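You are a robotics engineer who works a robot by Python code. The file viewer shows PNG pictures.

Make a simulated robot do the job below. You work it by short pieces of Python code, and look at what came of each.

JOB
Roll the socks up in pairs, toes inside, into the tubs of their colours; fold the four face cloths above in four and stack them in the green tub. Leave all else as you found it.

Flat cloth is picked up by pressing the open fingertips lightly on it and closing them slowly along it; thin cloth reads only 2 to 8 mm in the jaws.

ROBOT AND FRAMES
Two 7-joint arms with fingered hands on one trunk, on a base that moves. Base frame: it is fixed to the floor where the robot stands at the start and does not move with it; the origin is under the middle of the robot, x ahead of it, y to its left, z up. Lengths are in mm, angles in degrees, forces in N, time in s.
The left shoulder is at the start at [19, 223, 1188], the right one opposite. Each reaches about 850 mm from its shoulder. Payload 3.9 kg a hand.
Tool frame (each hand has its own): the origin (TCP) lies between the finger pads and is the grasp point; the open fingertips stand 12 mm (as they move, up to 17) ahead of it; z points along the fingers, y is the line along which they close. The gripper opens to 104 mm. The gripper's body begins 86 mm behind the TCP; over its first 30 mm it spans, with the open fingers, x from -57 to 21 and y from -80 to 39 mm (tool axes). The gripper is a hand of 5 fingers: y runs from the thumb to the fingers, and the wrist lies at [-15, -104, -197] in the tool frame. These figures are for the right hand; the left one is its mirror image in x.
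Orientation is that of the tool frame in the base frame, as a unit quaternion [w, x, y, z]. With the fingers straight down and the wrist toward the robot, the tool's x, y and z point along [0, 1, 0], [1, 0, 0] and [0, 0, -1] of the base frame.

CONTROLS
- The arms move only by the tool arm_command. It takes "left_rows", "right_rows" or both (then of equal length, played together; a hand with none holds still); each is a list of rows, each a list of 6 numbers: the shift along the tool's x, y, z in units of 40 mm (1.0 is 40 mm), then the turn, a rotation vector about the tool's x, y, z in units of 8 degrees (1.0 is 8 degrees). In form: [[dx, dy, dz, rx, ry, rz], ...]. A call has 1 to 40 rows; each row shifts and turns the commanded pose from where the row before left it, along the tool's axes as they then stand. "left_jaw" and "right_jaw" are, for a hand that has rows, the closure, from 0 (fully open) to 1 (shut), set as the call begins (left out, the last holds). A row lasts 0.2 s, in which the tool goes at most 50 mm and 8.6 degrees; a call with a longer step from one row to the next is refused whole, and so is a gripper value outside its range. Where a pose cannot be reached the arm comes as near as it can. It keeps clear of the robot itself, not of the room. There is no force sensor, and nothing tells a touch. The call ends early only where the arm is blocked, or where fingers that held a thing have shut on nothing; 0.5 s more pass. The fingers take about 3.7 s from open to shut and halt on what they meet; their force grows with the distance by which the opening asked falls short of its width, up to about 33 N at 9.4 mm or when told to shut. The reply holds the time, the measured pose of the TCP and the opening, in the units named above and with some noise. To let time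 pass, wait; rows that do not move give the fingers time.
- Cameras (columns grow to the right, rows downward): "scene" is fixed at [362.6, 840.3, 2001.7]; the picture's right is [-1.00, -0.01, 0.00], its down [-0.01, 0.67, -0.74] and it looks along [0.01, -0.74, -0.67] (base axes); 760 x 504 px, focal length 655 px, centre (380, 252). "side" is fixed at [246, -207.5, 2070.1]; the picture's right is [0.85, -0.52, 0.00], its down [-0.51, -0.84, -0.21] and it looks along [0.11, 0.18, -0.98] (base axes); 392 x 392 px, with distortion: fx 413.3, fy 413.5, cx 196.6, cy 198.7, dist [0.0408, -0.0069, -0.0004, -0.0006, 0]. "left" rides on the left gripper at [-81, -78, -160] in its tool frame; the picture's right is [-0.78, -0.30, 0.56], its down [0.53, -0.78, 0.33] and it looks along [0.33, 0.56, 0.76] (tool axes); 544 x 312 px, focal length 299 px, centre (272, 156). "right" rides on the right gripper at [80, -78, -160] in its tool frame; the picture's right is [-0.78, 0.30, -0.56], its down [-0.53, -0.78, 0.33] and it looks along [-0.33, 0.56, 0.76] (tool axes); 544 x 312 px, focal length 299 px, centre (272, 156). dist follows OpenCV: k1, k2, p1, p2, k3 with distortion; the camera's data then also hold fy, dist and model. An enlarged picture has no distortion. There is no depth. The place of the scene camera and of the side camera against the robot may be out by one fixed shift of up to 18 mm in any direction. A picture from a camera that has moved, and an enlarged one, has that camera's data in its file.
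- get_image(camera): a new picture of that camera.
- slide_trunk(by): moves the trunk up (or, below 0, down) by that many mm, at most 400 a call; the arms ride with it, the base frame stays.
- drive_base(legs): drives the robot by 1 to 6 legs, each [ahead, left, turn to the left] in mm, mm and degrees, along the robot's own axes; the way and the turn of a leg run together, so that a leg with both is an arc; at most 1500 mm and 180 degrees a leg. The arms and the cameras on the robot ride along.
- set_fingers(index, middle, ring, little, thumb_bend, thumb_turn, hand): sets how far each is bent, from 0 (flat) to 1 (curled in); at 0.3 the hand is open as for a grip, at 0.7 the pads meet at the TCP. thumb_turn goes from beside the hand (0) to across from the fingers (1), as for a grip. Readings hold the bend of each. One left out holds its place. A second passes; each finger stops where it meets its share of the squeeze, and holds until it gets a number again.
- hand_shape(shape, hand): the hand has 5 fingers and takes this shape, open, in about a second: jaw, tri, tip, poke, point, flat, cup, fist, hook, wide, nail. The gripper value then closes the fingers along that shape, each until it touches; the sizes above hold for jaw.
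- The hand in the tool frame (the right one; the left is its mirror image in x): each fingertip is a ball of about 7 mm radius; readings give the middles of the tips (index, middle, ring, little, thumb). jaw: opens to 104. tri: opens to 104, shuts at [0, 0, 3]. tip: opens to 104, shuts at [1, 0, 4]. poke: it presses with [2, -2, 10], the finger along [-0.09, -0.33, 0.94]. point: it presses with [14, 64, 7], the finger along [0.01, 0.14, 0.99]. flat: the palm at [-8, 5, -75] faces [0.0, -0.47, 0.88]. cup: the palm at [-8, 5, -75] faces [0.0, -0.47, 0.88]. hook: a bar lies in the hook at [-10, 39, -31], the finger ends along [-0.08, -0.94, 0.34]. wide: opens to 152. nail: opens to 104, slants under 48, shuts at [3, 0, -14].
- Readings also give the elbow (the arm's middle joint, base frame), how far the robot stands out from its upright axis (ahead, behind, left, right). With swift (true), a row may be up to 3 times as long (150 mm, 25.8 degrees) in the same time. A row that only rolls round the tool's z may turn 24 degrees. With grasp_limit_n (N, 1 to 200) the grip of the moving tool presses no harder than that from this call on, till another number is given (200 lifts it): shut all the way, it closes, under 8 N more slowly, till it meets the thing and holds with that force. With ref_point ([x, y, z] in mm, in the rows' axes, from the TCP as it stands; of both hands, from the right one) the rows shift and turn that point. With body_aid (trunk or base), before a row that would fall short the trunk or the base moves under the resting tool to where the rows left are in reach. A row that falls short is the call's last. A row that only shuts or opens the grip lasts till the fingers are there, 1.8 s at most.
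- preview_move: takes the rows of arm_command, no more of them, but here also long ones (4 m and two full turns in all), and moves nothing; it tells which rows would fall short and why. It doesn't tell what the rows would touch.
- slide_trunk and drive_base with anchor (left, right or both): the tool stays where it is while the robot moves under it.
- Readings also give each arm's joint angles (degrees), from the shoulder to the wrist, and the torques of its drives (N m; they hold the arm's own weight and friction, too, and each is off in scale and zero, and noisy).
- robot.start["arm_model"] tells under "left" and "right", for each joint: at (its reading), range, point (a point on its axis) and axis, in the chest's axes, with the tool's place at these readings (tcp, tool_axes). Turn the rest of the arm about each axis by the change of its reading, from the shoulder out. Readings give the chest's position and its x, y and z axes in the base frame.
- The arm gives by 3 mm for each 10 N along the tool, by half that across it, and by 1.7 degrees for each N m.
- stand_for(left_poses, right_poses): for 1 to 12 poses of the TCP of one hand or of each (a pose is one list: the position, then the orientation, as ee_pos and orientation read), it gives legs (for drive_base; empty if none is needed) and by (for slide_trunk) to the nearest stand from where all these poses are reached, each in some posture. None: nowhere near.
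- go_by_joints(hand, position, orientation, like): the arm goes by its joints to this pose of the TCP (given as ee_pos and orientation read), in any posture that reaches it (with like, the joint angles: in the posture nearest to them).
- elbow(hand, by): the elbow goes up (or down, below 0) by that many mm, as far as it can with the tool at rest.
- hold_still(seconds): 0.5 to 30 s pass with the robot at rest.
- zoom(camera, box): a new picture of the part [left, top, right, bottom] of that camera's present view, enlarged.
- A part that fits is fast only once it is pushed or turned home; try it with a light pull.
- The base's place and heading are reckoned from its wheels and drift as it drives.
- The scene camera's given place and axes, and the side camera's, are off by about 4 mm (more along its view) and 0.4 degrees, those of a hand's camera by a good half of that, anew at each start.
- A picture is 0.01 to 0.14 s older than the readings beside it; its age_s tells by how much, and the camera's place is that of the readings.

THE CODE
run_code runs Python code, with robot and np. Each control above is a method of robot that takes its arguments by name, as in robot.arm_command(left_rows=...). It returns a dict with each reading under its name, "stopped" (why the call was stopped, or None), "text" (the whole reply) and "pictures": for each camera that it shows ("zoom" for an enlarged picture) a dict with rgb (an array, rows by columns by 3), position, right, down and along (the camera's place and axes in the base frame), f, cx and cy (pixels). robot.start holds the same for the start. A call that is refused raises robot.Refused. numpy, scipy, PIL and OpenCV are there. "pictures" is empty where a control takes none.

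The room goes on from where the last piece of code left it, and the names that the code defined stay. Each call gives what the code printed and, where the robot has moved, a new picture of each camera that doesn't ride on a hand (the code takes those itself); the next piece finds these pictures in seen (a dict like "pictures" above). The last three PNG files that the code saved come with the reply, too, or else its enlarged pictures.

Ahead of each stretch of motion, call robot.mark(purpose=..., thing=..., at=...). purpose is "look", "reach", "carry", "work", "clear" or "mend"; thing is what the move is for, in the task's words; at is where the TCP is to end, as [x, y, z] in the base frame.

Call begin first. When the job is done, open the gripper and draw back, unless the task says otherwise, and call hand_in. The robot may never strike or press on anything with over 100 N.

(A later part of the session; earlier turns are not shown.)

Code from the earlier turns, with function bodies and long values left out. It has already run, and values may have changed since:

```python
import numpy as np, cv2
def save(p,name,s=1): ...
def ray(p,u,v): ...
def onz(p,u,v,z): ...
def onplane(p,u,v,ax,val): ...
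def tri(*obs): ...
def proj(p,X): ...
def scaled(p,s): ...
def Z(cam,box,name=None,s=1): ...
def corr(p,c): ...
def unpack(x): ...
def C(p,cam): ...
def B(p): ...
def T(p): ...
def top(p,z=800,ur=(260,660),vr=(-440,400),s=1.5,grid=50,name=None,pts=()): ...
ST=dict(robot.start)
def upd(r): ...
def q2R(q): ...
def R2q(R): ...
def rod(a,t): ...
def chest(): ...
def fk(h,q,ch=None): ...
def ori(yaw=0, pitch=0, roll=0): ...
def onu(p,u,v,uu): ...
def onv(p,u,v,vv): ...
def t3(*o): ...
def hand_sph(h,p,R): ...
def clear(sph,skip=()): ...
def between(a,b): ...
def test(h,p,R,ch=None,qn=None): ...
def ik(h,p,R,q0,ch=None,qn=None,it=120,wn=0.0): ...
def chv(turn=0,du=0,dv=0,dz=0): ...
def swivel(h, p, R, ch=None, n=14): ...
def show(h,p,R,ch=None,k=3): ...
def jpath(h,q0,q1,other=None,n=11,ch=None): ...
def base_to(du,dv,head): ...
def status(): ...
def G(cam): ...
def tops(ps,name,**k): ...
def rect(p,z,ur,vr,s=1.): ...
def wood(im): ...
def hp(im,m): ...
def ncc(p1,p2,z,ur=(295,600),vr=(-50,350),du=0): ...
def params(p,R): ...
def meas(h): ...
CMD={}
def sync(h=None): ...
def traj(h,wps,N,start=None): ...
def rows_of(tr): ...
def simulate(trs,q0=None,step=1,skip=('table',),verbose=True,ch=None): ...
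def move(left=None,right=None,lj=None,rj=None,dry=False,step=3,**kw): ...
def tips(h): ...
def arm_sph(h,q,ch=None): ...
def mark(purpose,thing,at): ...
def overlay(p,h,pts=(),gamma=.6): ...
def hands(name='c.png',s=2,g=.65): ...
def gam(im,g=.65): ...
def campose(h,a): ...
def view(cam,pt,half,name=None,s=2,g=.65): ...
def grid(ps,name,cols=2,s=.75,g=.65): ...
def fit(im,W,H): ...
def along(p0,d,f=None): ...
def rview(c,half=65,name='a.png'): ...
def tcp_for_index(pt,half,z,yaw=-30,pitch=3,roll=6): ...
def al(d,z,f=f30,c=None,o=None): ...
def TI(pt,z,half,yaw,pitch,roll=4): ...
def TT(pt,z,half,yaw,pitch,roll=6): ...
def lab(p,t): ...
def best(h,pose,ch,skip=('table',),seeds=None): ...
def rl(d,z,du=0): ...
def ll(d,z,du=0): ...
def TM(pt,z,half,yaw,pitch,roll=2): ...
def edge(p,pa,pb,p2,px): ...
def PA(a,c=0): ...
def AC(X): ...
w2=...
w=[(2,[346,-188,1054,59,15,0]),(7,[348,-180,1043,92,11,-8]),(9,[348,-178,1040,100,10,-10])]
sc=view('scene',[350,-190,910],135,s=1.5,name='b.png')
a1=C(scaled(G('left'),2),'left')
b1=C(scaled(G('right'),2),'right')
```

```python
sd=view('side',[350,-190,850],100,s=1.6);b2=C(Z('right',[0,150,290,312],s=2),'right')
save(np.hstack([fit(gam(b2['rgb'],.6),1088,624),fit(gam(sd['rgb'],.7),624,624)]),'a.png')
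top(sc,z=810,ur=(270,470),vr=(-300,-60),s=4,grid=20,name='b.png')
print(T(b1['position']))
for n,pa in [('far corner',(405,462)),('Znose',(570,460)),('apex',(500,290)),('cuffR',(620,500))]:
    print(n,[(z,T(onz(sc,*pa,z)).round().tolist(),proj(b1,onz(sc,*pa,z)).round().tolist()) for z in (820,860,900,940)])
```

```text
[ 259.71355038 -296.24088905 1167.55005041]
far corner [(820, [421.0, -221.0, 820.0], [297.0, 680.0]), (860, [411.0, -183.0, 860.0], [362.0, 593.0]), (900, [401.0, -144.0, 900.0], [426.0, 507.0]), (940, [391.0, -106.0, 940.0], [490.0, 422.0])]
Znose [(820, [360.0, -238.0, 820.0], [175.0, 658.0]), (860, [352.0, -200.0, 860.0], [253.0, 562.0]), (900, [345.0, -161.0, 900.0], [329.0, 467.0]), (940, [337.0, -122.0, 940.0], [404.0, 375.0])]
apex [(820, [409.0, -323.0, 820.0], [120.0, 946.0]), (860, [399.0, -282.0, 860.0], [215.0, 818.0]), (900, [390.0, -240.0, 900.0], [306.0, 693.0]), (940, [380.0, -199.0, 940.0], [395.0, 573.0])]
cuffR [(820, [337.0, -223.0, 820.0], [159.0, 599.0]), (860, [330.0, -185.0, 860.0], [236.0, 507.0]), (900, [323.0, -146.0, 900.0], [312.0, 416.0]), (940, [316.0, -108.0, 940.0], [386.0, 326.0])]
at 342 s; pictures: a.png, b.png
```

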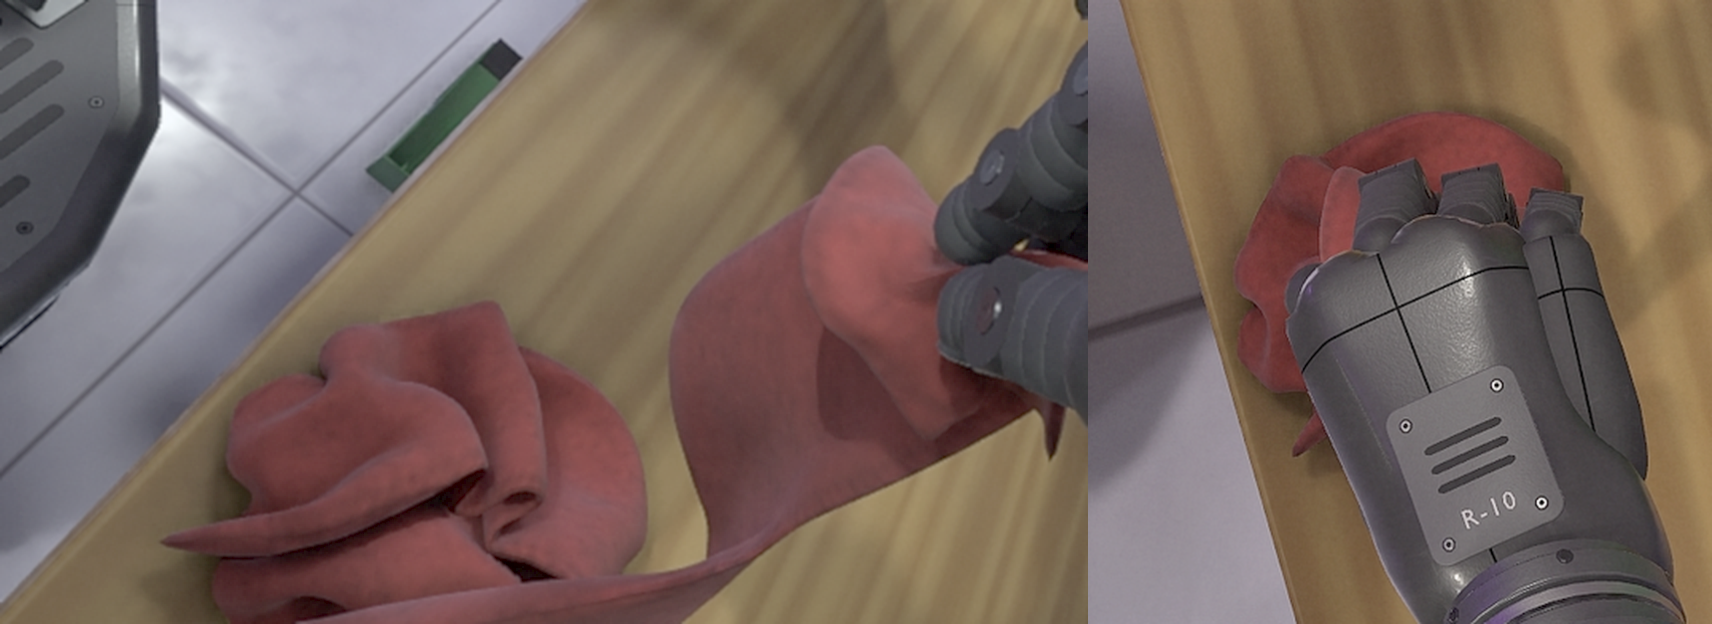

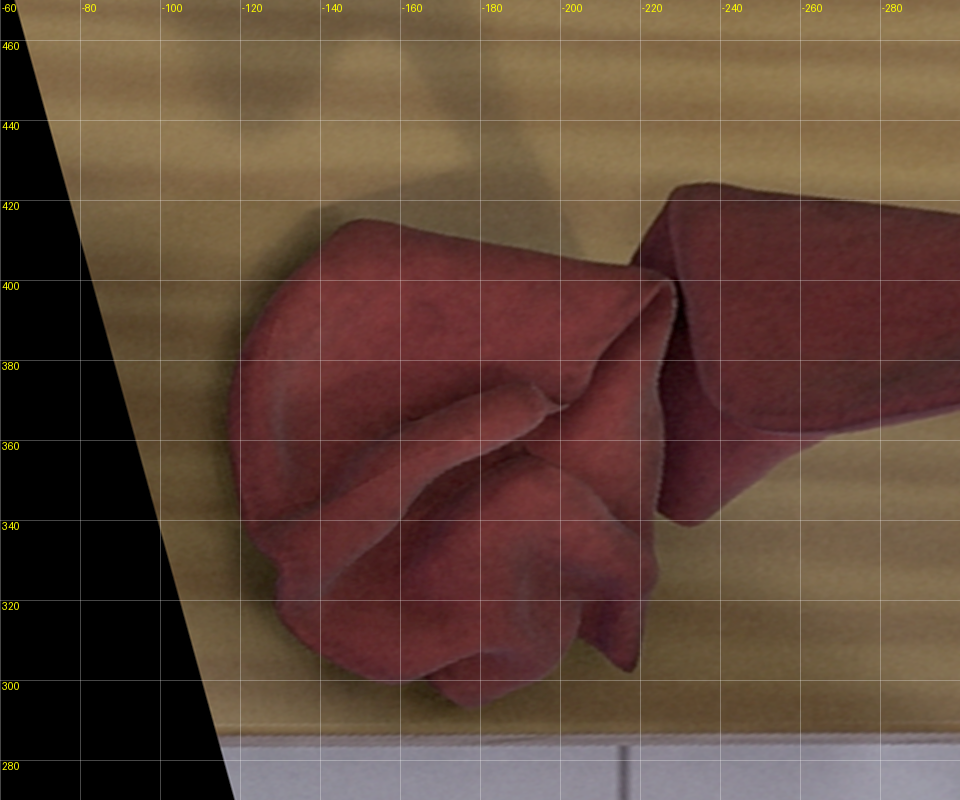

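```python
LAY=[(5,[345,-285,1052,102,10,-12]),(8,[364,-316,1015,96,12,-16]),(12,[404,-312,965,72,20,-14]),(16,[452,-298,918,44,26,-5]),(20,[505,-310,872,15,27,0]),(24,[550,-326,838,-10,22,2]),(26,[562,-331,826,-17,19,2])]
trs=move(right=LAY,dry=True,step=1)
```

```text
max step 28.7 7.2
 0 r [ 76  58 -66 116 115 -63 -50] e0 [(56, 'tubs', 'palm'), (57, 'shelf', 'kn')] | (230, 'fm', 'fm')
 1 r [ 76  60 -65 116 116 -64 -52] e0 [(57, 'tubs', 'palm'), (58, 'shelf', 'kn')] | (238, 'fm', 'fm')
 2 r [ 75  63 -64 115 119 -66 -56] e0 [(58, 'tubs', 'palm'), (60, 'shelf', 'kn')] | (258, 'fm', 'fm')
 3 r [ 75  67 -62 114 122 -69 -61] e0 [(59, 'tubs', 'palm'), (63, 'shelf', 'kn')] | (285, 'fm', 'fm')
 4 r [ 74  70 -61 112 125 -71 -66] e0 [(60, 'tubs', 'palm'), (66, 'shelf', 'kn')] | (310, 'fm', 'fm')
 5 r [ 73  73 -61 111 127 -72 -70] e0 [(62, 'tubs', 'palm'), (68, 'shelf', 'kn')] | (329, 'fm', 'fm')
 6 r [ 71  75 -61 110 128 -71 -73] e0 [(62, 'tubs', 'palm'), (64, 'shelf', 'kn')] | (339, 'fm', 'fm')
 7 r [ 69  77 -61 110 128 -67 -77] e0 [(54, 'shelf', 'kn'), (57, 'tubs', 'kn')] | (344, 'fm', 'fm')
 8 r [ 66  78 -62 110 128 -63 -79] e0 [(45, 'shelf', 'kn'), (50, 'tubs', 'kn')] | (345, 'fm', 'fm')
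 9 r [ 64  79 -63 110 128 -58 -78] e0 [(36, 'shelf', 'kn'), (41, 'tubs', 'kn')] | (342, 'fm', 'fm')
10 r [ 62  79 -64 110 127 -51 -76] e0 [(26, 'shelf', 'kn'), (35, 'tubs', 'kn')] | (336, 'fm', 'fm')
11 r [ 60  80 -65 111 126 -43 -72] e0 [(19, 'shelf', 'kn'), (34, 'tubs', 'kn')] | (331, 'fm', 'fm')
12 r [ 58  80 -67 112 124 -35 -68] e0 [(19, 'shelf', 'kn'), (38, 'tubs', 'kn')] | (328, 'fm', 'fm')
13 r [ 57  79 -69 112 120 -28 -61] e0 [(25, 'shelf', 'kn'), (44, 'tubs', 'palm')] | (324, 'fm', 'fm')
14 r [ 58  78 -72 112 114 -22 -52] e0 [(31, 'shelf', 'palm'), (50, 'tubs', 'palm')] | (321, 'fm', 'fm')
15 r [ 59  76 -76 112 103 -16 -37] e0 [(38, 'shelf', 'palm'), (58, 'tubs', 'palm')] | (320, 'fm', 'fm')
16 r [ 61  74 -81 112  77 -11  -8] e0 [(48, 'shelf', 'palm'), (67, 'tubs', 'heel')] | (322, 'fm', 'fm')
17 r [ 50  71 -69 111  49 -15  21] e0 [(55, 'shelf', 'heel'), (74, 'tubs', 'heel')] | (328, 'fm', 'fm')
18 r [ 40  67 -58 110  33 -20  35] e0 [(61, 'shelf', 'heel'), (81, 'tubs', 'heel')] | (338, 'fm', 'fm')
19 r [ 33  63 -51 109  23 -26  44] e0 [(68, 'shelf', 'heel'), (89, 'tubs', 'heel')] | (336, 'fm', 'cam')
20 r [ 30  58 -46 108  16 -32  50] e0 [(76, 'shelf', 'heel'), (83, 'wall', 'fm')] | (316, 'fm', 'cam')
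21 r [ 28  53 -43 106  10 -38  53] e0 [(73, 'wall', 'fm'), (82, 'shelf', 'flange')] | (297, 'fm', 'cam')
22 r [ 28  48 -42 104   6 -45  56] e0 [(62, 'wall', 'fm'), (82, 'shelf', 'flange')] | (279, 'fm', 'cam')
23 r [ 29  44 -41 101   4 -51  58] e0 [(49, 'wall', 'fm'), (77, 'shelf', 'wrist')] | (266, 'fm', 'cam')
24 r [ 30  41 -41  98   2 -55  60] e0 [(38, 'wall', 'fm'), (71, 'shelf', 'wrist')] | (257, 'fm', 'cam')
25 r [ 32  38 -41  95   1 -59  61] e0 [(29, 'wall', 'fm'), (66, 'shelf', 'wrist')] | (251, 'fm', 'cam')
26 r [ 33  36 -41  93   0 -61  62] e0 [(24, 'wall', 'fm'), (63, 'shelf', 'wrist')] | (250, 'fm', 'cam')
every row is in reach
right fingertips at the last pose, as now bent (base frame): [[462.0, -465.0, 824.0], [453.0, -480.0, 824.0], [440.0, -491.0, 826.0], [429.0, -502.0, 837.0], [447.0, -465.0, 820.0]]
at 342 s; pictures: scene, side
```

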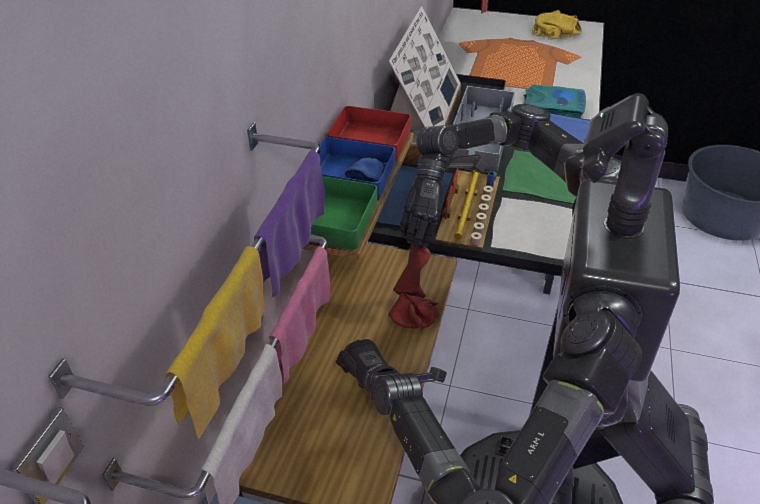

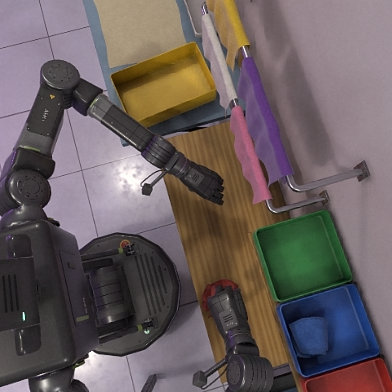

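```python
LAY1=[(5,[345,-285,1052,102,10,-12]),(8,[364,-316,1015,96,12,-16]),(12,[402,-312,963,72,17,-14]),(14,[422,-304,938,60,19,-10])]
mark('mend','red sock',LAY1[-1][1])
move(right=LAY1,grasp_limit_n=5)
sc=view('scene',[400,-290,860],120,s=1.5,name='b.png')
b1=C(scaled(G('right'),2),'right');sd=view('side',[390,-280,830],120,s=1.6)
save(np.hstack([gam(b1['rgb'],.6),fit(gam(sd['rgb'],.7),624,624)]),'a.png')
```

```text
right at [ 421.6 -304.4  939.    60.    19.2  -10.2] off [-0.4 -0.4  1.   0.   0.2 -0.2] gap 0.0 elb [  69. -595. 1142.]
at 346 s; pictures: scene, side, b.png, a.png
```

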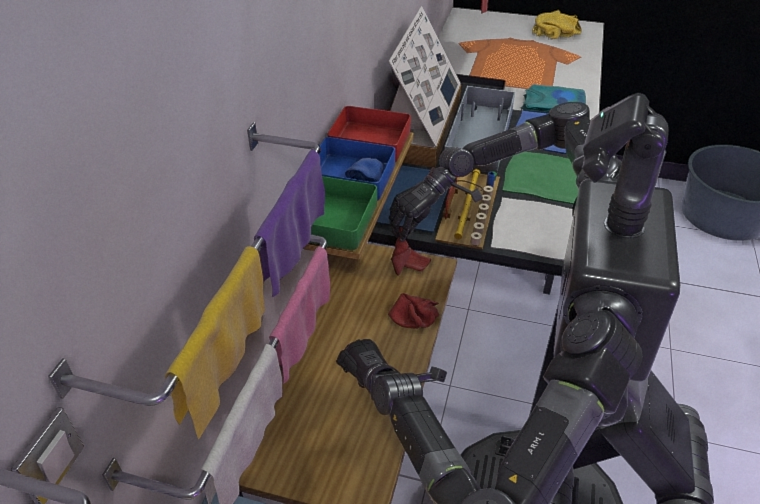

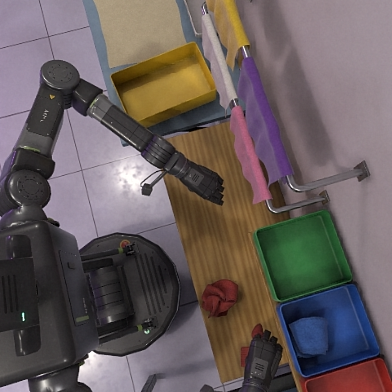

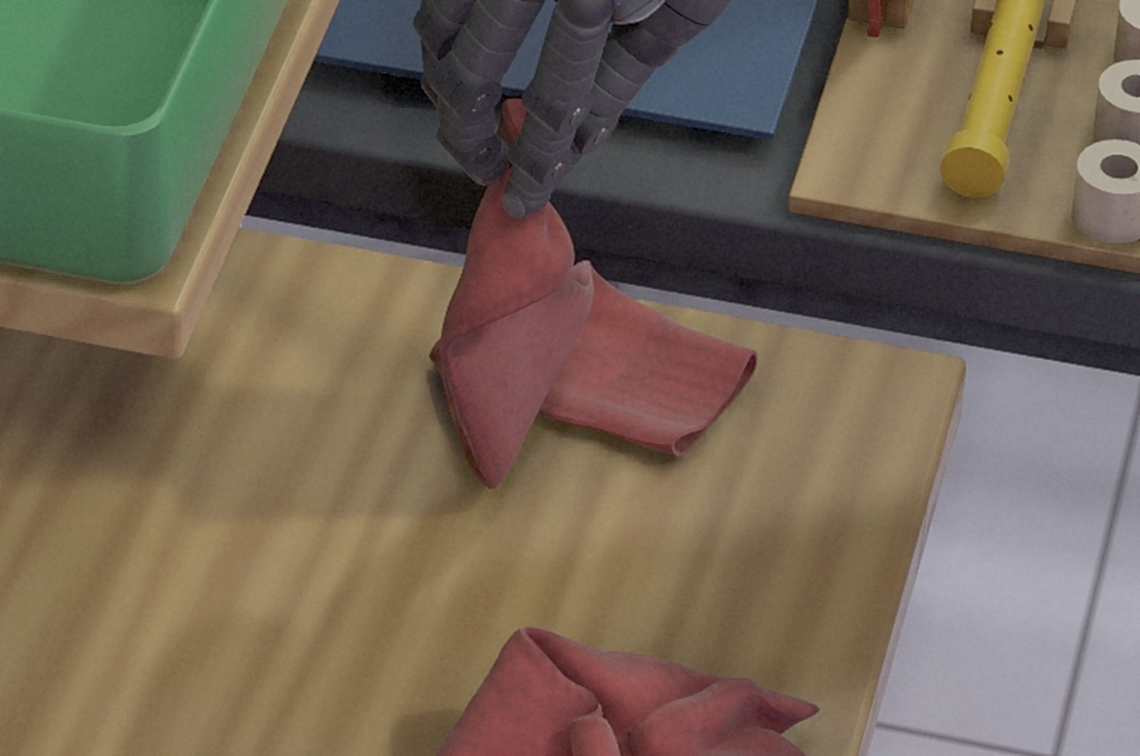

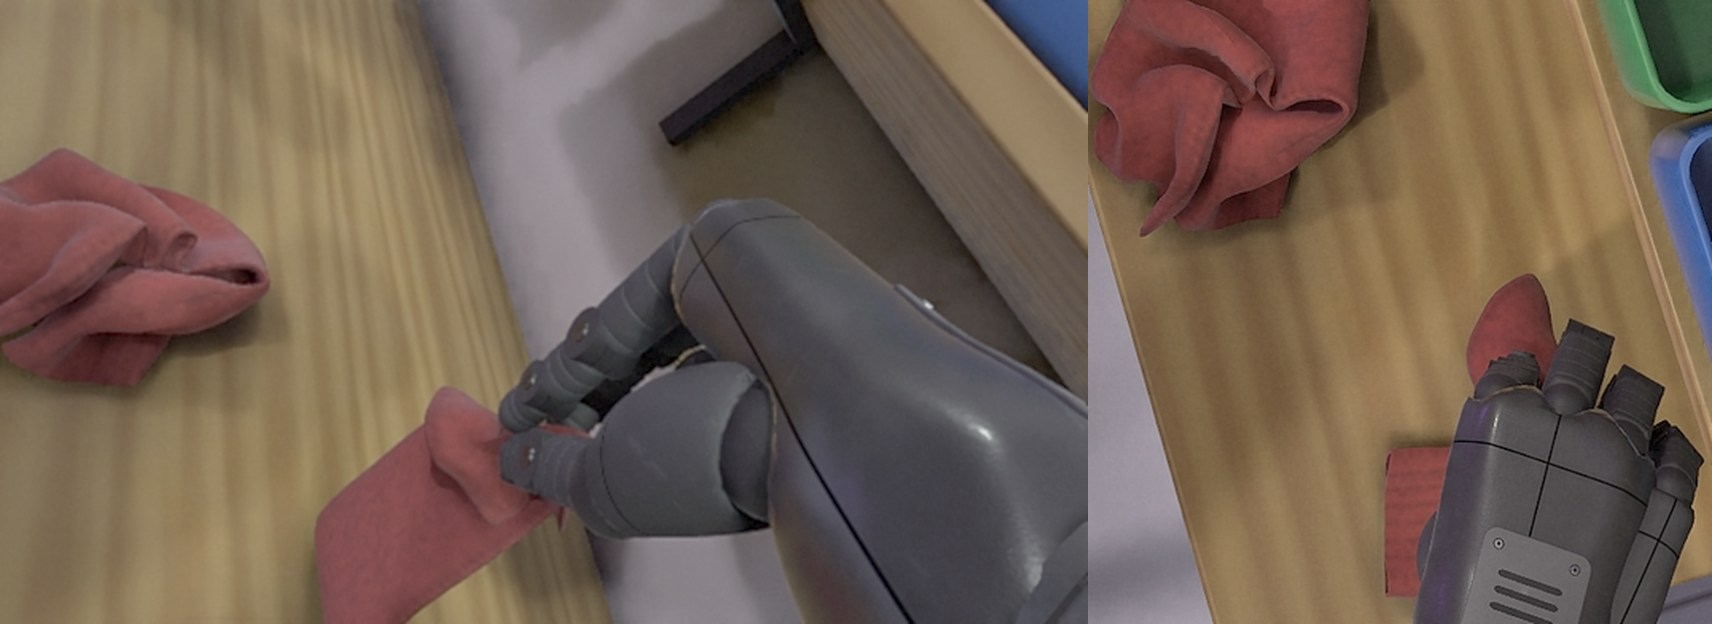

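```python
for n,pa in [('bottom',(493,487)),('topright',(588,265)),('left',(440,350)),('cuffL',(678,455)),('cuffR',(755,352))]:
    print(n,[(z,T(onz(sc,*pa,z)).round().tolist(),proj(b1,onz(sc,*pa,z)).round().tolist(),proj(sd,onz(sc,*pa,z)).round().tolist()) for z in (805,830,855,880)])
l2=view('left',[410,-300,840],80);s2=view('scene',[420,-310,850],65,s=1.3)
save(np.vstack([gam(l2['rgb'],.6),fit(gam(s2['rgb'],.6),1088,680)]),'a.png')
```

```text
bottom [(805, [426.0, -292.0, 805.0], [308.0, 515.0], [405.0, 319.0]), (830, [420.0, -267.0, 830.0], [320.0, 439.0], [379.0, 265.0]), (855, [414.0, -242.0, 855.0], [333.0, 360.0], [352.0, 208.0]), (880, [408.0, -217.0, 880.0], [347.0, 277.0], [324.0, 150.0])]
topright [(805, [422.0, -406.0, 805.0], [337.0, 839.0], [486.0, 623.0]), (830, [416.0, -379.0, 830.0], [353.0, 746.0], [459.0, 565.0]), (855, [410.0, -351.0, 855.0], [369.0, 648.0], [431.0, 506.0]), (880, [404.0, -324.0, 880.0], [386.0, 546.0], [402.0, 446.0])]
left [(805, [460.0, -351.0, 805.0], [394.0, 643.0], [536.0, 448.0]), (830, [453.0, -325.0, 830.0], [406.0, 568.0], [508.0, 393.0]), (855, [446.0, -299.0, 855.0], [419.0, 489.0], [480.0, 335.0]), (880, [439.0, -273.0, 880.0], [433.0, 407.0], [451.0, 276.0])]
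cuffL [(805, [371.0, -323.0, 805.0], [175.0, 618.0], [294.0, 440.0]), (830, [366.0, -297.0, 830.0], [190.0, 522.0], [268.0, 385.0]), (855, [361.0, -271.0, 855.0], [207.0, 422.0], [241.0, 327.0]), (880, [356.0, -246.0, 880.0], [223.0, 317.0], [213.0, 268.0])]
cuffR [(805, [358.0, -378.0, 805.0], [130.0, 834.0], [303.0, 598.0]), (830, [353.0, -352.0, 830.0], [148.0, 720.0], [277.0, 541.0]), (855, [348.0, -325.0, 855.0], [167.0, 601.0], [249.0, 482.0]), (880, [343.0, -298.0, 880.0], [187.0, 476.0], [221.0, 421.0])]
at 346 s; pictures: a.png
```

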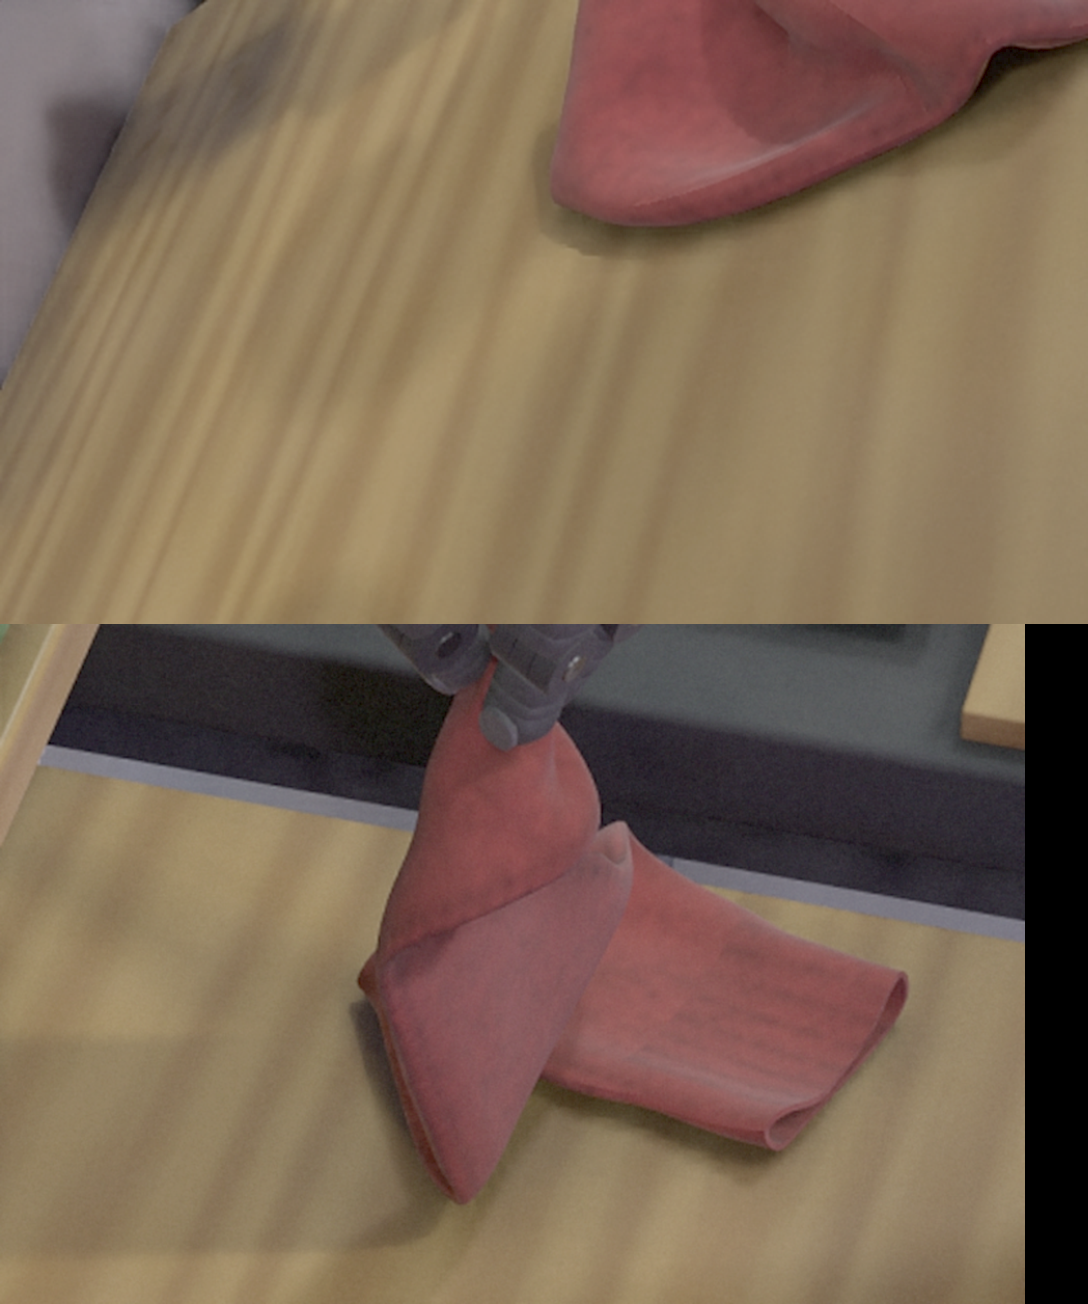

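```python
LB=[(3,[385,-285,990,72,15,-13]),(6,[352,-230,1052,88,11,-12]),(10,[338,-110,1058,104,10,-12]),(12,[340,-80,1040,106,10,-13]),(15,[366,-82,1005,98,12,-16]),(19,[404,-66,962,74,17,-14]),(22,[440,-48,926,54,20,-8]),(24,[462,-38,910,44,21,-4])]
wl=[(9,[385,150,915,-62,28,9])]
trs=move(left=wl,right=LB,dry=True,step=2)
```

```text
max step 34.2 6.7
 0 l [ 49  66 -69 120  51 -22   8] e0 [(48, 'lowcloth', 'lit'), (131, 'tray', 'fore')] | r [ 58  76 -70 113 105 -28 -44] e0 [(30, 'shelf', 'palm'), (49, 'tubs', 'palm')] | (316, 'fm', 'fm')
 2 l [ 51  68 -71 120  56 -19   4] e0 [(50, 'lowcloth', 'lit'), (132, 'tray', 'fore')] | r [ 61  78 -68 117 106 -35 -45] e0 [(18, 'shelf', 'kn'), (36, 'tubs', 'kn')] | (314, 'fm', 'fm')
 4 l [ 56  72 -78 119  71 -13 -11] e0 [(54, 'lowcloth', 'lit'), (134, 'tray', 'fore')] | r [ 67  77 -64 120 111 -47 -47] e0 [(26, 'shelf', 'lit'), (34, 'tubs', 'lit')] | (316, 'fm', 'fm')
 6 l [ 58  75 -81 119 104 -11 -45] e0 [(60, 'lowcloth', 'lit'), (129, 'tray', 'fore')] | r [ 74  70 -62 121 113 -59 -45] e0 [(53, 'shelf', 'lit'), (56, 'tubs', 'kn')] | (306, 'fm', 'fm')
 8 l [ 50  77 -73 118 122 -14 -64] e0 [(65, 'lowcloth', 'lit'), (120, 'tray', 'wrist')] | r [ 77  59 -63 120 111 -62 -43] e0 [(66, 'tubs', 'kn'), (70, 'shelf', 'lit')] | (263, 'fm', 'fm')
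10 l [ 49  77 -72 118 124 -14 -67] e0 [(66, 'lowcloth', 'lit'), (118, 'tray', 'wrist')] | r [ 79  48 -66 117 109 -63 -41] e0 [(68, 'tubs', 'palm'), (77, 'shelf', 'kn')] | (217, 'fm', 'fm')
12 l [ 49  77 -72 118 124 -14 -67] e0 [(66, 'lowcloth', 'lit'), (118, 'tray', 'wrist')] | r [ 78  43 -68 116 105 -60 -41] e0 [(66, 'tubs', 'palm'), (70, 'shelf', 'kn')] | (183, 'fm', 'fm')
14 l [ 49  77 -72 118 124 -14 -67] e0 [(66, 'lowcloth', 'lit'), (118, 'tray', 'wrist')] | r [ 75  45 -70 117  98 -55 -39] e0 [(53, 'shelf', 'kn'), (57, 'tubs', 'palm')] | (170, 'fm', 'fm')
16 l [ 49  77 -72 118 124 -14 -67] e0 [(66, 'lowcloth', 'lit'), (118, 'tray', 'wrist')] | r [ 72  46 -72 117  89 -48 -31] e0 [(33, 'shelf', 'kn'), (41, 'tubs', 'kn')] | (158, 'fm', 'fm')
18 l [ 49  77 -72 118 124 -14 -67] e0 [(66, 'lowcloth', 'lit'), (118, 'tray', 'wrist')] | r [ 69  44 -74 119  70 -43 -10] e0 [(19, 'shelf', 'kn'), (36, 'tubs', 'kn')] | (139, 'fm', 'fm')
20 l [ 49  77 -72 118 124 -14 -67] e0 [(66, 'lowcloth', 'lit'), (118, 'tray', 'wrist')] | r [ 63  41 -73 118  50 -45  10] e0 [(24, 'shelf', 'palm'), (31, 'bracket', 'kn')] | (127, 'fm', 'fm')
22 l [ 49  77 -72 118 124 -14 -67] e0 [(66, 'lowcloth', 'lit'), (118, 'tray', 'wrist')] | r [ 57  35 -70 114  35 -48  25] e0 [(33, 'shelf', 'palm'), (40, 'bracket', 'palm')] | (128, 'fm', 'fm')
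24 l [ 49  77 -72 118 124 -14 -67] e0 [(66, 'lowcloth', 'lit'), (118, 'tray', 'wrist')] | r [ 53  30 -67 109  27 -51  33] e0 [(37, 'shelf', 'heel'), (45, 'bracket', 'palm')] | (136, 'fm', 'kn')
every row is in reach
left fingertips at the last pose, as now bent (base frame): [[417.0, 19.0, 924.0], [407.0, 69.0, 955.0], [419.0, 79.0, 963.0], [428.0, 86.0, 969.0], [406.0, 65.0, 899.0]]
right fingertips at the last pose, as now bent (base frame): [[437.0, -151.0, 907.0], [445.0, -166.0, 909.0], [447.0, -183.0, 913.0], [451.0, -197.0, 925.0], [429.0, -162.0, 904.0]]
at 346 s; pictures: scene, side
```

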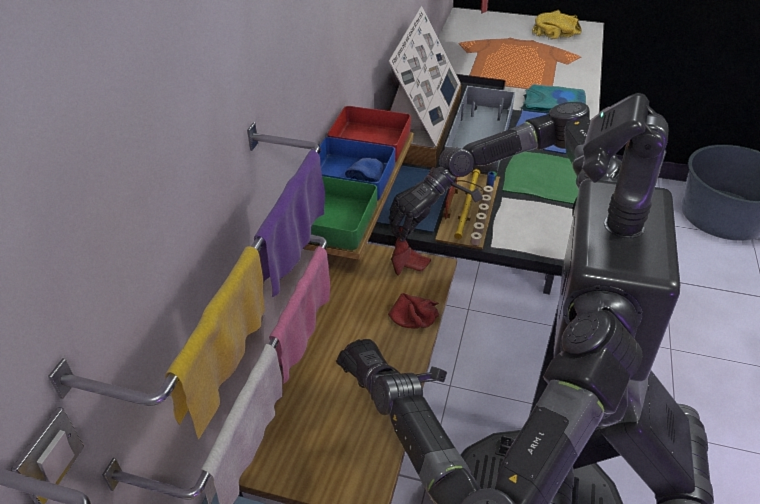

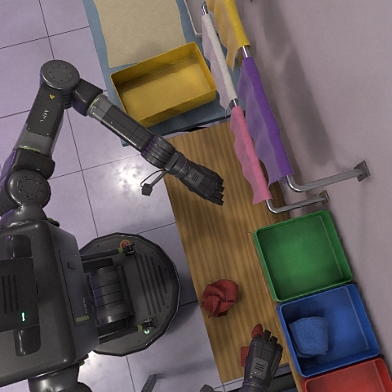

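```python
LB=[(3,[382,-288,992,72,15,-13]),(6,[348,-245,1062,88,11,-12]),(9,[338,-145,1078,101,10,-12]),(12,[340,-80,1045,106,10,-13]),(15,[366,-82,1005,98,12,-16]),(19,[402,-66,962,74,17,-15]),(22,[440,-48,926,54,20,-8]),(24,[462,-38,910,44,21,-4])]
trs={'left':traj('left',[(1,CMD['left'])],24),'right':traj('right',LB,24)};simulate(trs,step=4)
mark('mend','red sock',LB[-1][1])
move(right=LB,grasp_limit_n=5)
sc=view('scene',[400,-60,850],130,s=1.5,name='b.png')
a1=C(scaled(G('left'),2),'left');sd=view('side',[390,-80,830],130,s=1.6)
save(np.hstack([gam(a1['rgb'],.6),fit(gam(sd['rgb'],.7),624,624)]),'a.png')
```

```text
0 l [ 49  66 -69 120  51 -22   8] e0 [(48, 'lowcloth', 'lit'), (131, 'tray', 'fore')] | r [ 58  76 -70 113 105 -28 -44] e0 [(30, 'shelf', 'palm'), (49, 'tubs', 'palm')] | (316, 'fm', 'fm')
 4 l [ 49  66 -69 120  51 -22   8] e0 [(48, 'lowcloth', 'lit'), (131, 'tray', 'fore')] | r [ 67  79 -64 120 112 -48 -48] e0 [(29, 'shelf', 'lit'), (36, 'tubs', 'lit')] | (307, 'fm', 'fm')
 8 l [ 49  66 -69 120  51 -22   8] e0 [(48, 'lowcloth', 'lit'), (131, 'tray', 'fore')] | r [ 78  60 -61 120 114 -64 -43] e0 [(69, 'tubs', 'kn'), (80, 'shelf', 'lit')] | (250, 'kn', 'fm')
12 l [ 49  66 -69 120  51 -22   8] e0 [(48, 'lowcloth', 'lit'), (131, 'tray', 'fore')] | r [ 78  43 -68 116 105 -61 -41] e0 [(66, 'tubs', 'palm'), (72, 'shelf', 'kn')] | (156, 'kn', 'fm')
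16 l [ 49  66 -69 120  51 -22   8] e0 [(48, 'lowcloth', 'lit'), (131, 'tray', 'fore')] | r [ 72  46 -72 117  88 -48 -31] e0 [(34, 'shelf', 'kn'), (41, 'tubs', 'kn')] | (125, 'kn', 'fm')
20 l [ 49  66 -69 120  51 -22   8] e0 [(48, 'lowcloth', 'lit'), (131, 'tray', 'fore')] | r [ 63  41 -72 119  48 -45  11] e0 [(27, 'shelf', 'palm'), (33, 'bracket', 'kn')] | (78, 'fm', 'fm')
24 l [ 49  66 -69 120  51 -22   8] e0 [(48, 'lowcloth', 'lit'), (131, 'tray', 'fore')] | r [ 53  30 -67 109  27 -51  33] e0 [(37, 'shelf', 'heel'), (45, 'bracket', 'palm')] | (74, 'fm', 'fm')
right at [462.  -38.4 911.   43.7  21.2  -3.8] off [-0.  -0.4  1.  -0.3  0.2  0.2] gap 0.0 elb [ 221. -432. 1013.]
at 351 s; pictures: scene, side, b.png, a.png
```

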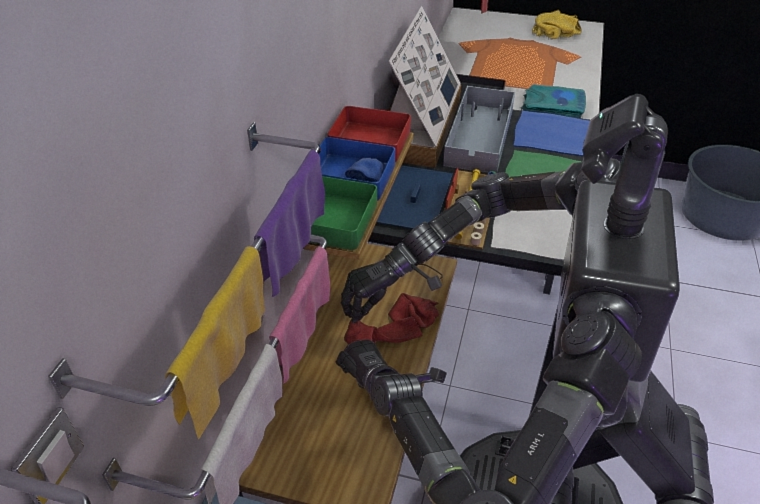

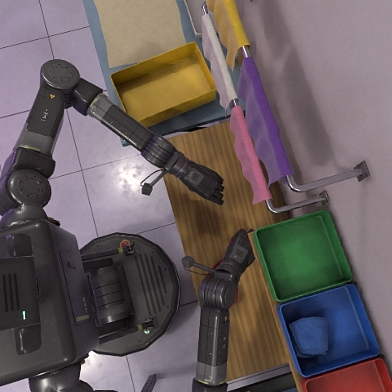

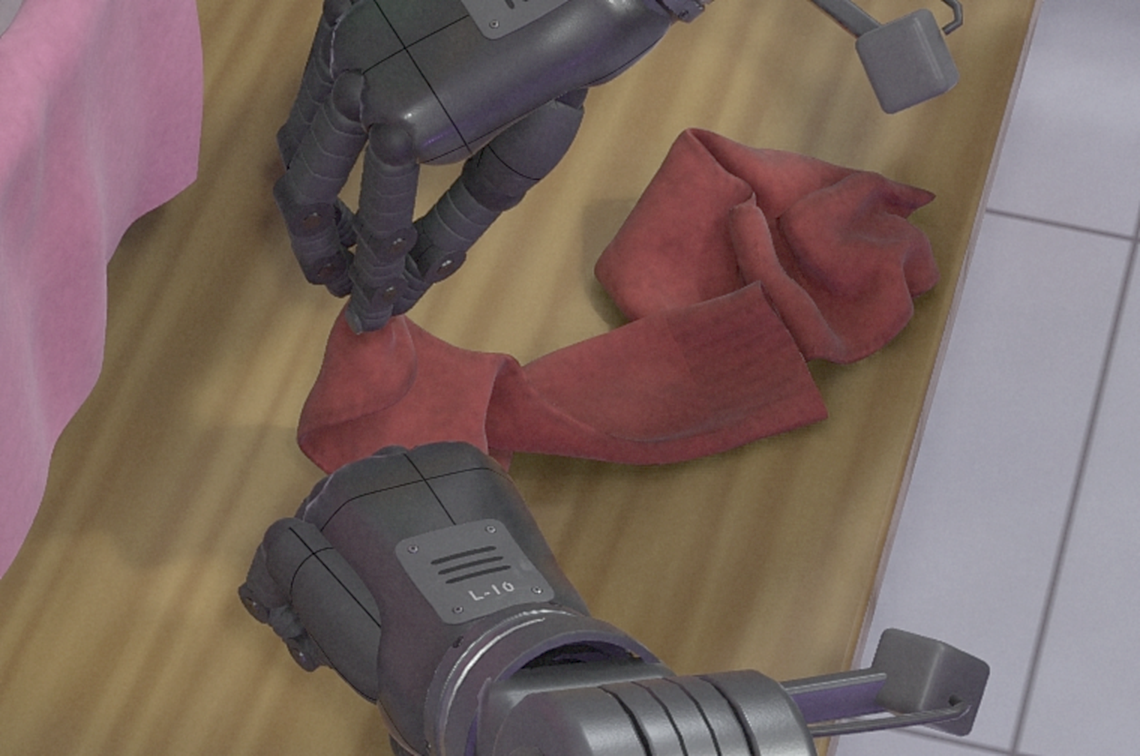

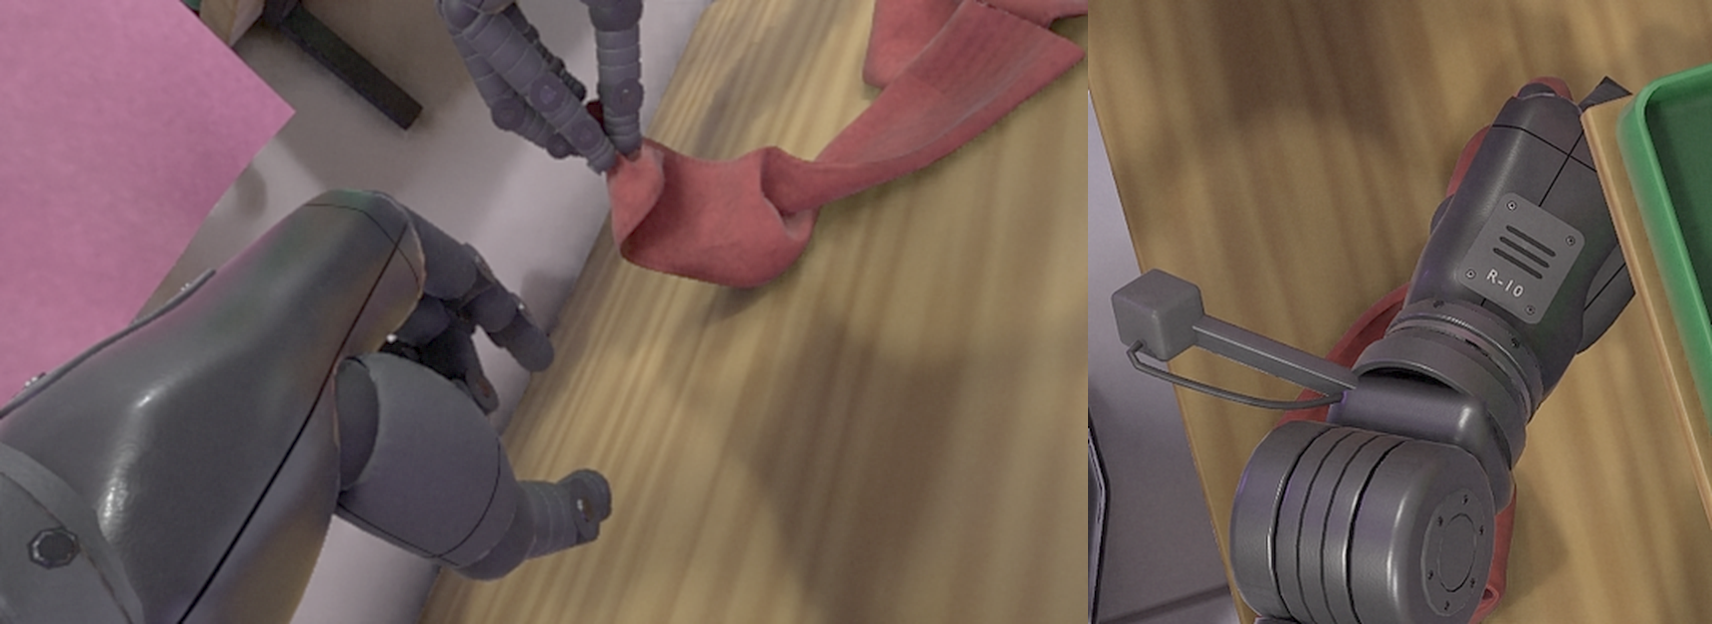

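```python
l2=C(Z('left',[290,0,544,146],s=2),'left');s2=view('scene',[420,-70,830],62,s=1.43)
r2=C(scaled(G('right'),2),'right')
save(np.vstack([gam(l2['rgb'],.6),fit(gam(s2['rgb'],.6),1088,720)]),'a.png');save(gam(r2['rgb'],.6),'b.png')
```

```text
at 351 s; pictures: a.png, b.png
```

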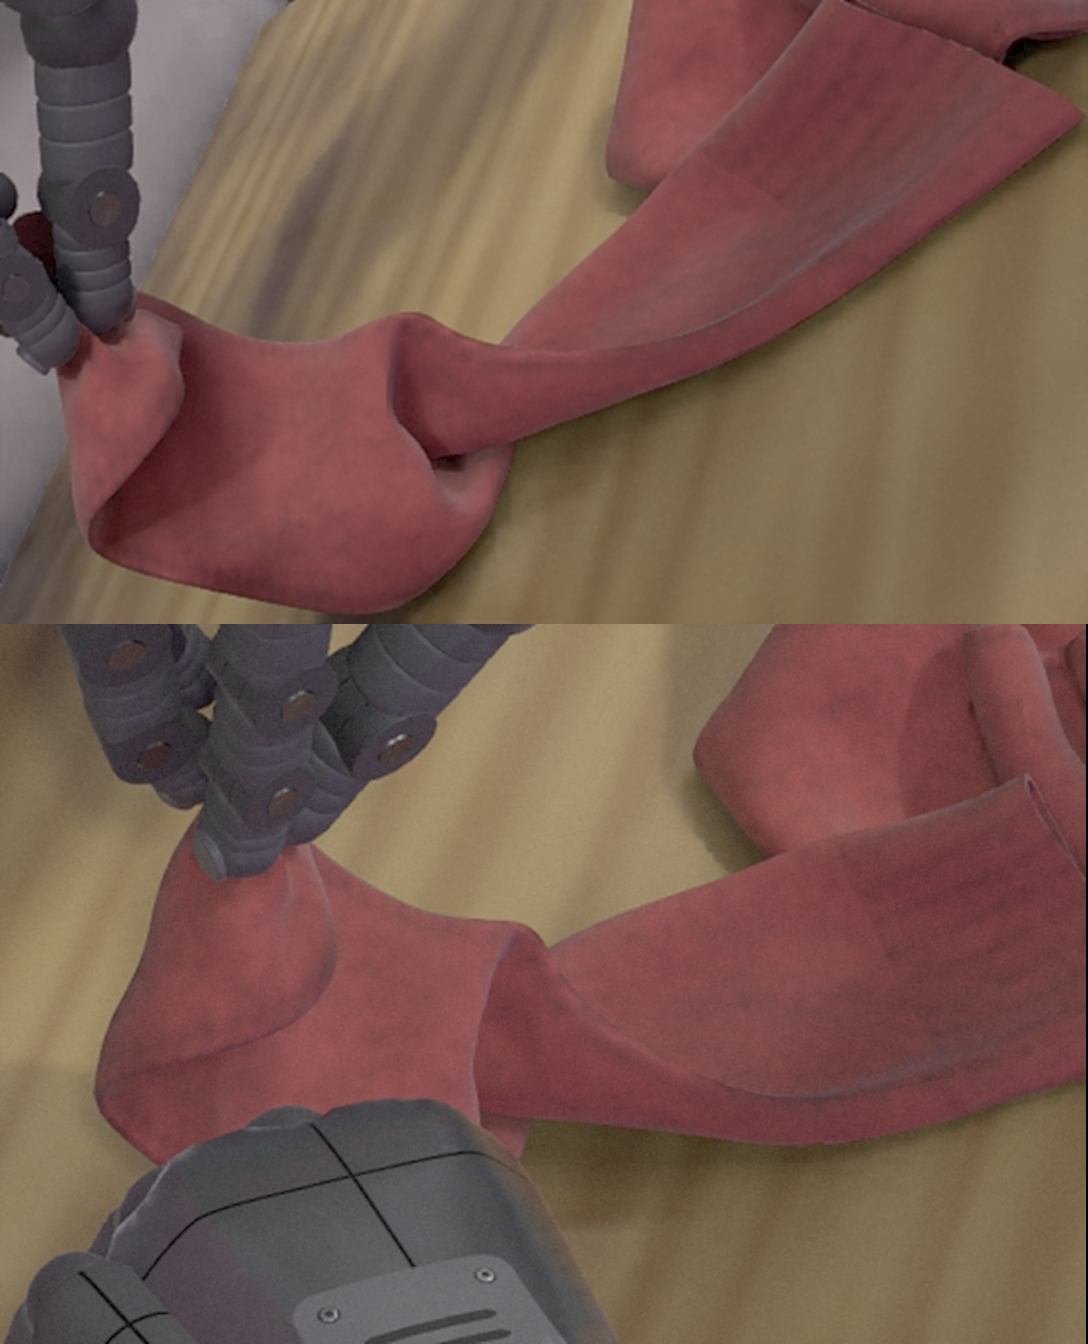

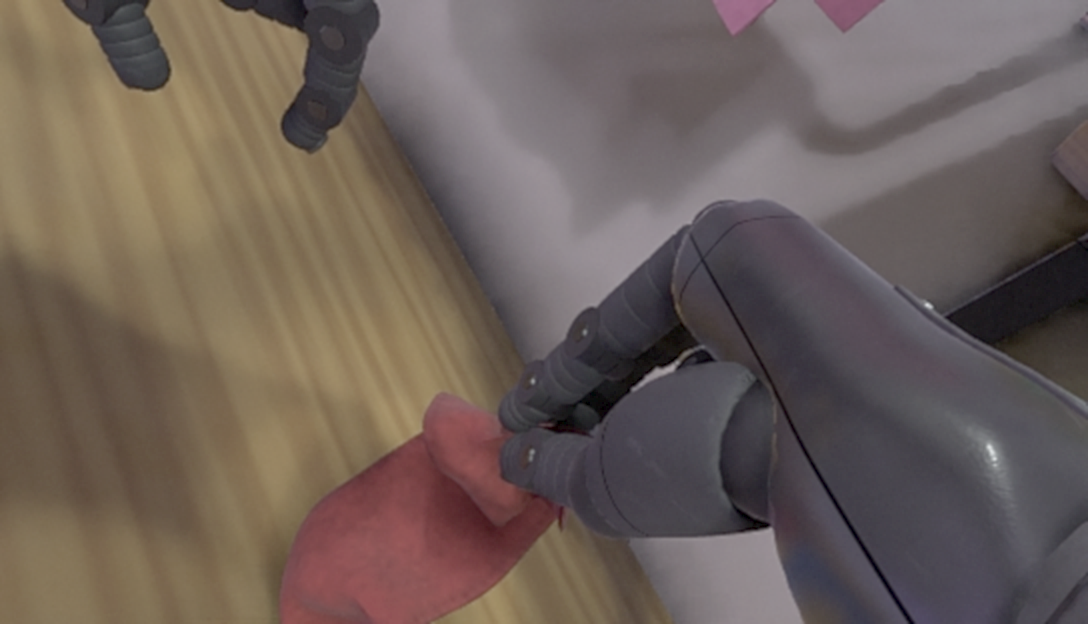

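```python
ch=chv(-15.2,-32.8,-57.3);print(ch[0].round(),ST['chest position'])
q={h:np.array(ST[h+'_joint angles'],float) for h in('left','right')}
for dv in (-57,0,60,135):
    ch=chv(-15.2,-33,dv);q['right'],e=ik('right',B(CMD['right'][:3]),ori(*CMD['right'][3:]),q['right'],ch,it=40)
    print(dv,q['right'].round(),round(e,1),clear(arm_sph('right',q['right'],ch),('table',))[:2],clear(arm_sph('left',q['left'],ch),('table',))[:3])
LC=[(4,[462,-22,906,20,18,0]),(8,[455,5,895,-5,14,2]),(12,[440,50,865,-25,12,2]),(16,[425,95,826,-35,10,2])]
simulate({'right':traj('right',LC,16)},q0=q,step=2,ch=ch)
print(base_to(-33,135,-15.3))
```

```text
[ -68.  -42. 1189.] [-65.9, -40.9, 1187.7]
-57 [ 54.  31. -68. 109.  27. -50.  34.] 0.0 [(37, 'shelf', 'heel'), (45, 'bracket', 'palm')] [(48, 'lowcloth', 'lit'), (132, 'tray', 'fore'), (152, 'shelf', 'fm')]
0 [ 53.  40. -67. 112.  32. -45.  31.] 0.0 [(37, 'shelf', 'heel'), (45, 'bracket', 'palm')] [(48, 'lowcloth', 'lit'), (118, 'tray', 'fore'), (165, 'wall', 'lit')]
60 [ 53.  50. -67. 114.  40. -38.  26.] 0.0 [(37, 'shelf', 'heel'), (45, 'bracket', 'palm')] [(48, 'lowcloth', 'lit'), (102, 'tray', 'flange'), (126, 'ltable', 'thm')]
135 [ 56.  62. -71. 112.  55. -27.  14.] 0.0 [(37, 'shelf', 'heel'), (45, 'bracket', 'palm')] [(42, 'tray', 'thm'), (48, 'lowcloth', 'lit'), (77, 'ltable', 'thm')]
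 0 r [ 56  62 -71 112  55 -27  14] e0 [(37, 'shelf', 'heel'), (45, 'bracket', 'palm')] | (254, 'fm', 'fm')
 2 r [ 51  59 -65 115  40 -36  31] e0 [(41, 'shelf', 'heel'), (48, 'lowcloth', 'kn')] | (253, 'fm', 'fm')
 4 r [ 46  53 -60 119  25 -54  50] e0 [(40, 'lowcloth', 'kn'), (46, 'shelf', 'heel')] | (248, 'fm', 'kn')
 6 r [ 45  45 -59 120  16 -70  61] e0 [(38, 'lowcloth', 'kn'), (51, 'shelf', 'heel')] | (212, 'kn', 'cam')
 8 r [ 44  37 -60 119   9 -85  69] e0 [(42, 'lowcloth', 'kn'), (64, 'shelf', 'heel')] | (169, 'kn', 'cam')
10 r [ 44  28 -62 116   2 -97  77] e0 [(55, 'lowcloth', 'kn'), (91, 'shelf', 'heel')] | (123, 'kn', 'cam')
12 r [  43   20  -64  110   -3 -105   83] e0 [(74, 'lowcloth', 'kn'), (123, 'shelf', 'palm')] | (82, 'kn', 'cam')
14 r [  41   13  -66  104   -7 -110   88] e0 [(98, 'lowcloth', 'kn'), (152, 'wall', 'fm')] | (42, 'kn', 'cam')
16 r [  40    9  -66   99   -9 -111   91] e0 [(99, 'lowcloth', 'cam'), (159, 'wall', 'fm')] | (20, 'kn', 'cam')
[0.012614438071739781, 192.2977210590529, -0.10000000000000142]
at 351 s; pictures: none, as the robot has not moved
```

```python
k=720/s2['rgb'].shape[0]
print(s2['rgb'].shape,k)
print('apex',t3((l2,412,315),(s2,525/k,301/k)),'cuffR',t3((l2,840,3),(s2,1030/k,152/k)),'cuffL',T(onz(l2,1083,117,803)).round())
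mark('mend','red sock',CMD['right'])
r=upd(robot.drive_base(legs=[base_to(-33,135,-15.3)],anchor='right'));print(r['stopped'])
sync('left');print(meas('right').round(1),CMD['right']);status()
sc=view('scene',[400,-60,850],130,s=1.5,name='b.png')
```

```text
(720, 1086, 3) 1.0
apex (array([423., -73., 847.]), [2.8, 2.8]) cuffR (array([ 350., -135.,  838.]), [0.7, 0.7]) cuffL [ 321. -119.  803.]
None
[461.8 -40.2 911.2  43.4  21.2  -3.7] [462. -38. 910.  44.  21.  -4.]
left tcp [416.6 289.8 904.7] gap 38.2 q [ 49  66 -68 120  50 -22   8] elb [ 104.  650. 1089.] [(42, 'tray', 'thm'), (47, 'lowcloth', 'lit'), (76, 'ltable', 'thm')]
right tcp [461.8 -40.2 911.2] gap 0.0 q [ 56  62 -70 113  55 -27  14] elb [ 126. -369. 1094.] [(36, 'shelf', 'heel'), (44, 'bracket', 'palm'), (50, 'lowcloth', 'fm')]
t 355.8 base [-31.3 136.7] -15.6 chest z 1188.2 stopped None
at 356 s; pictures: scene, side, b.png
```

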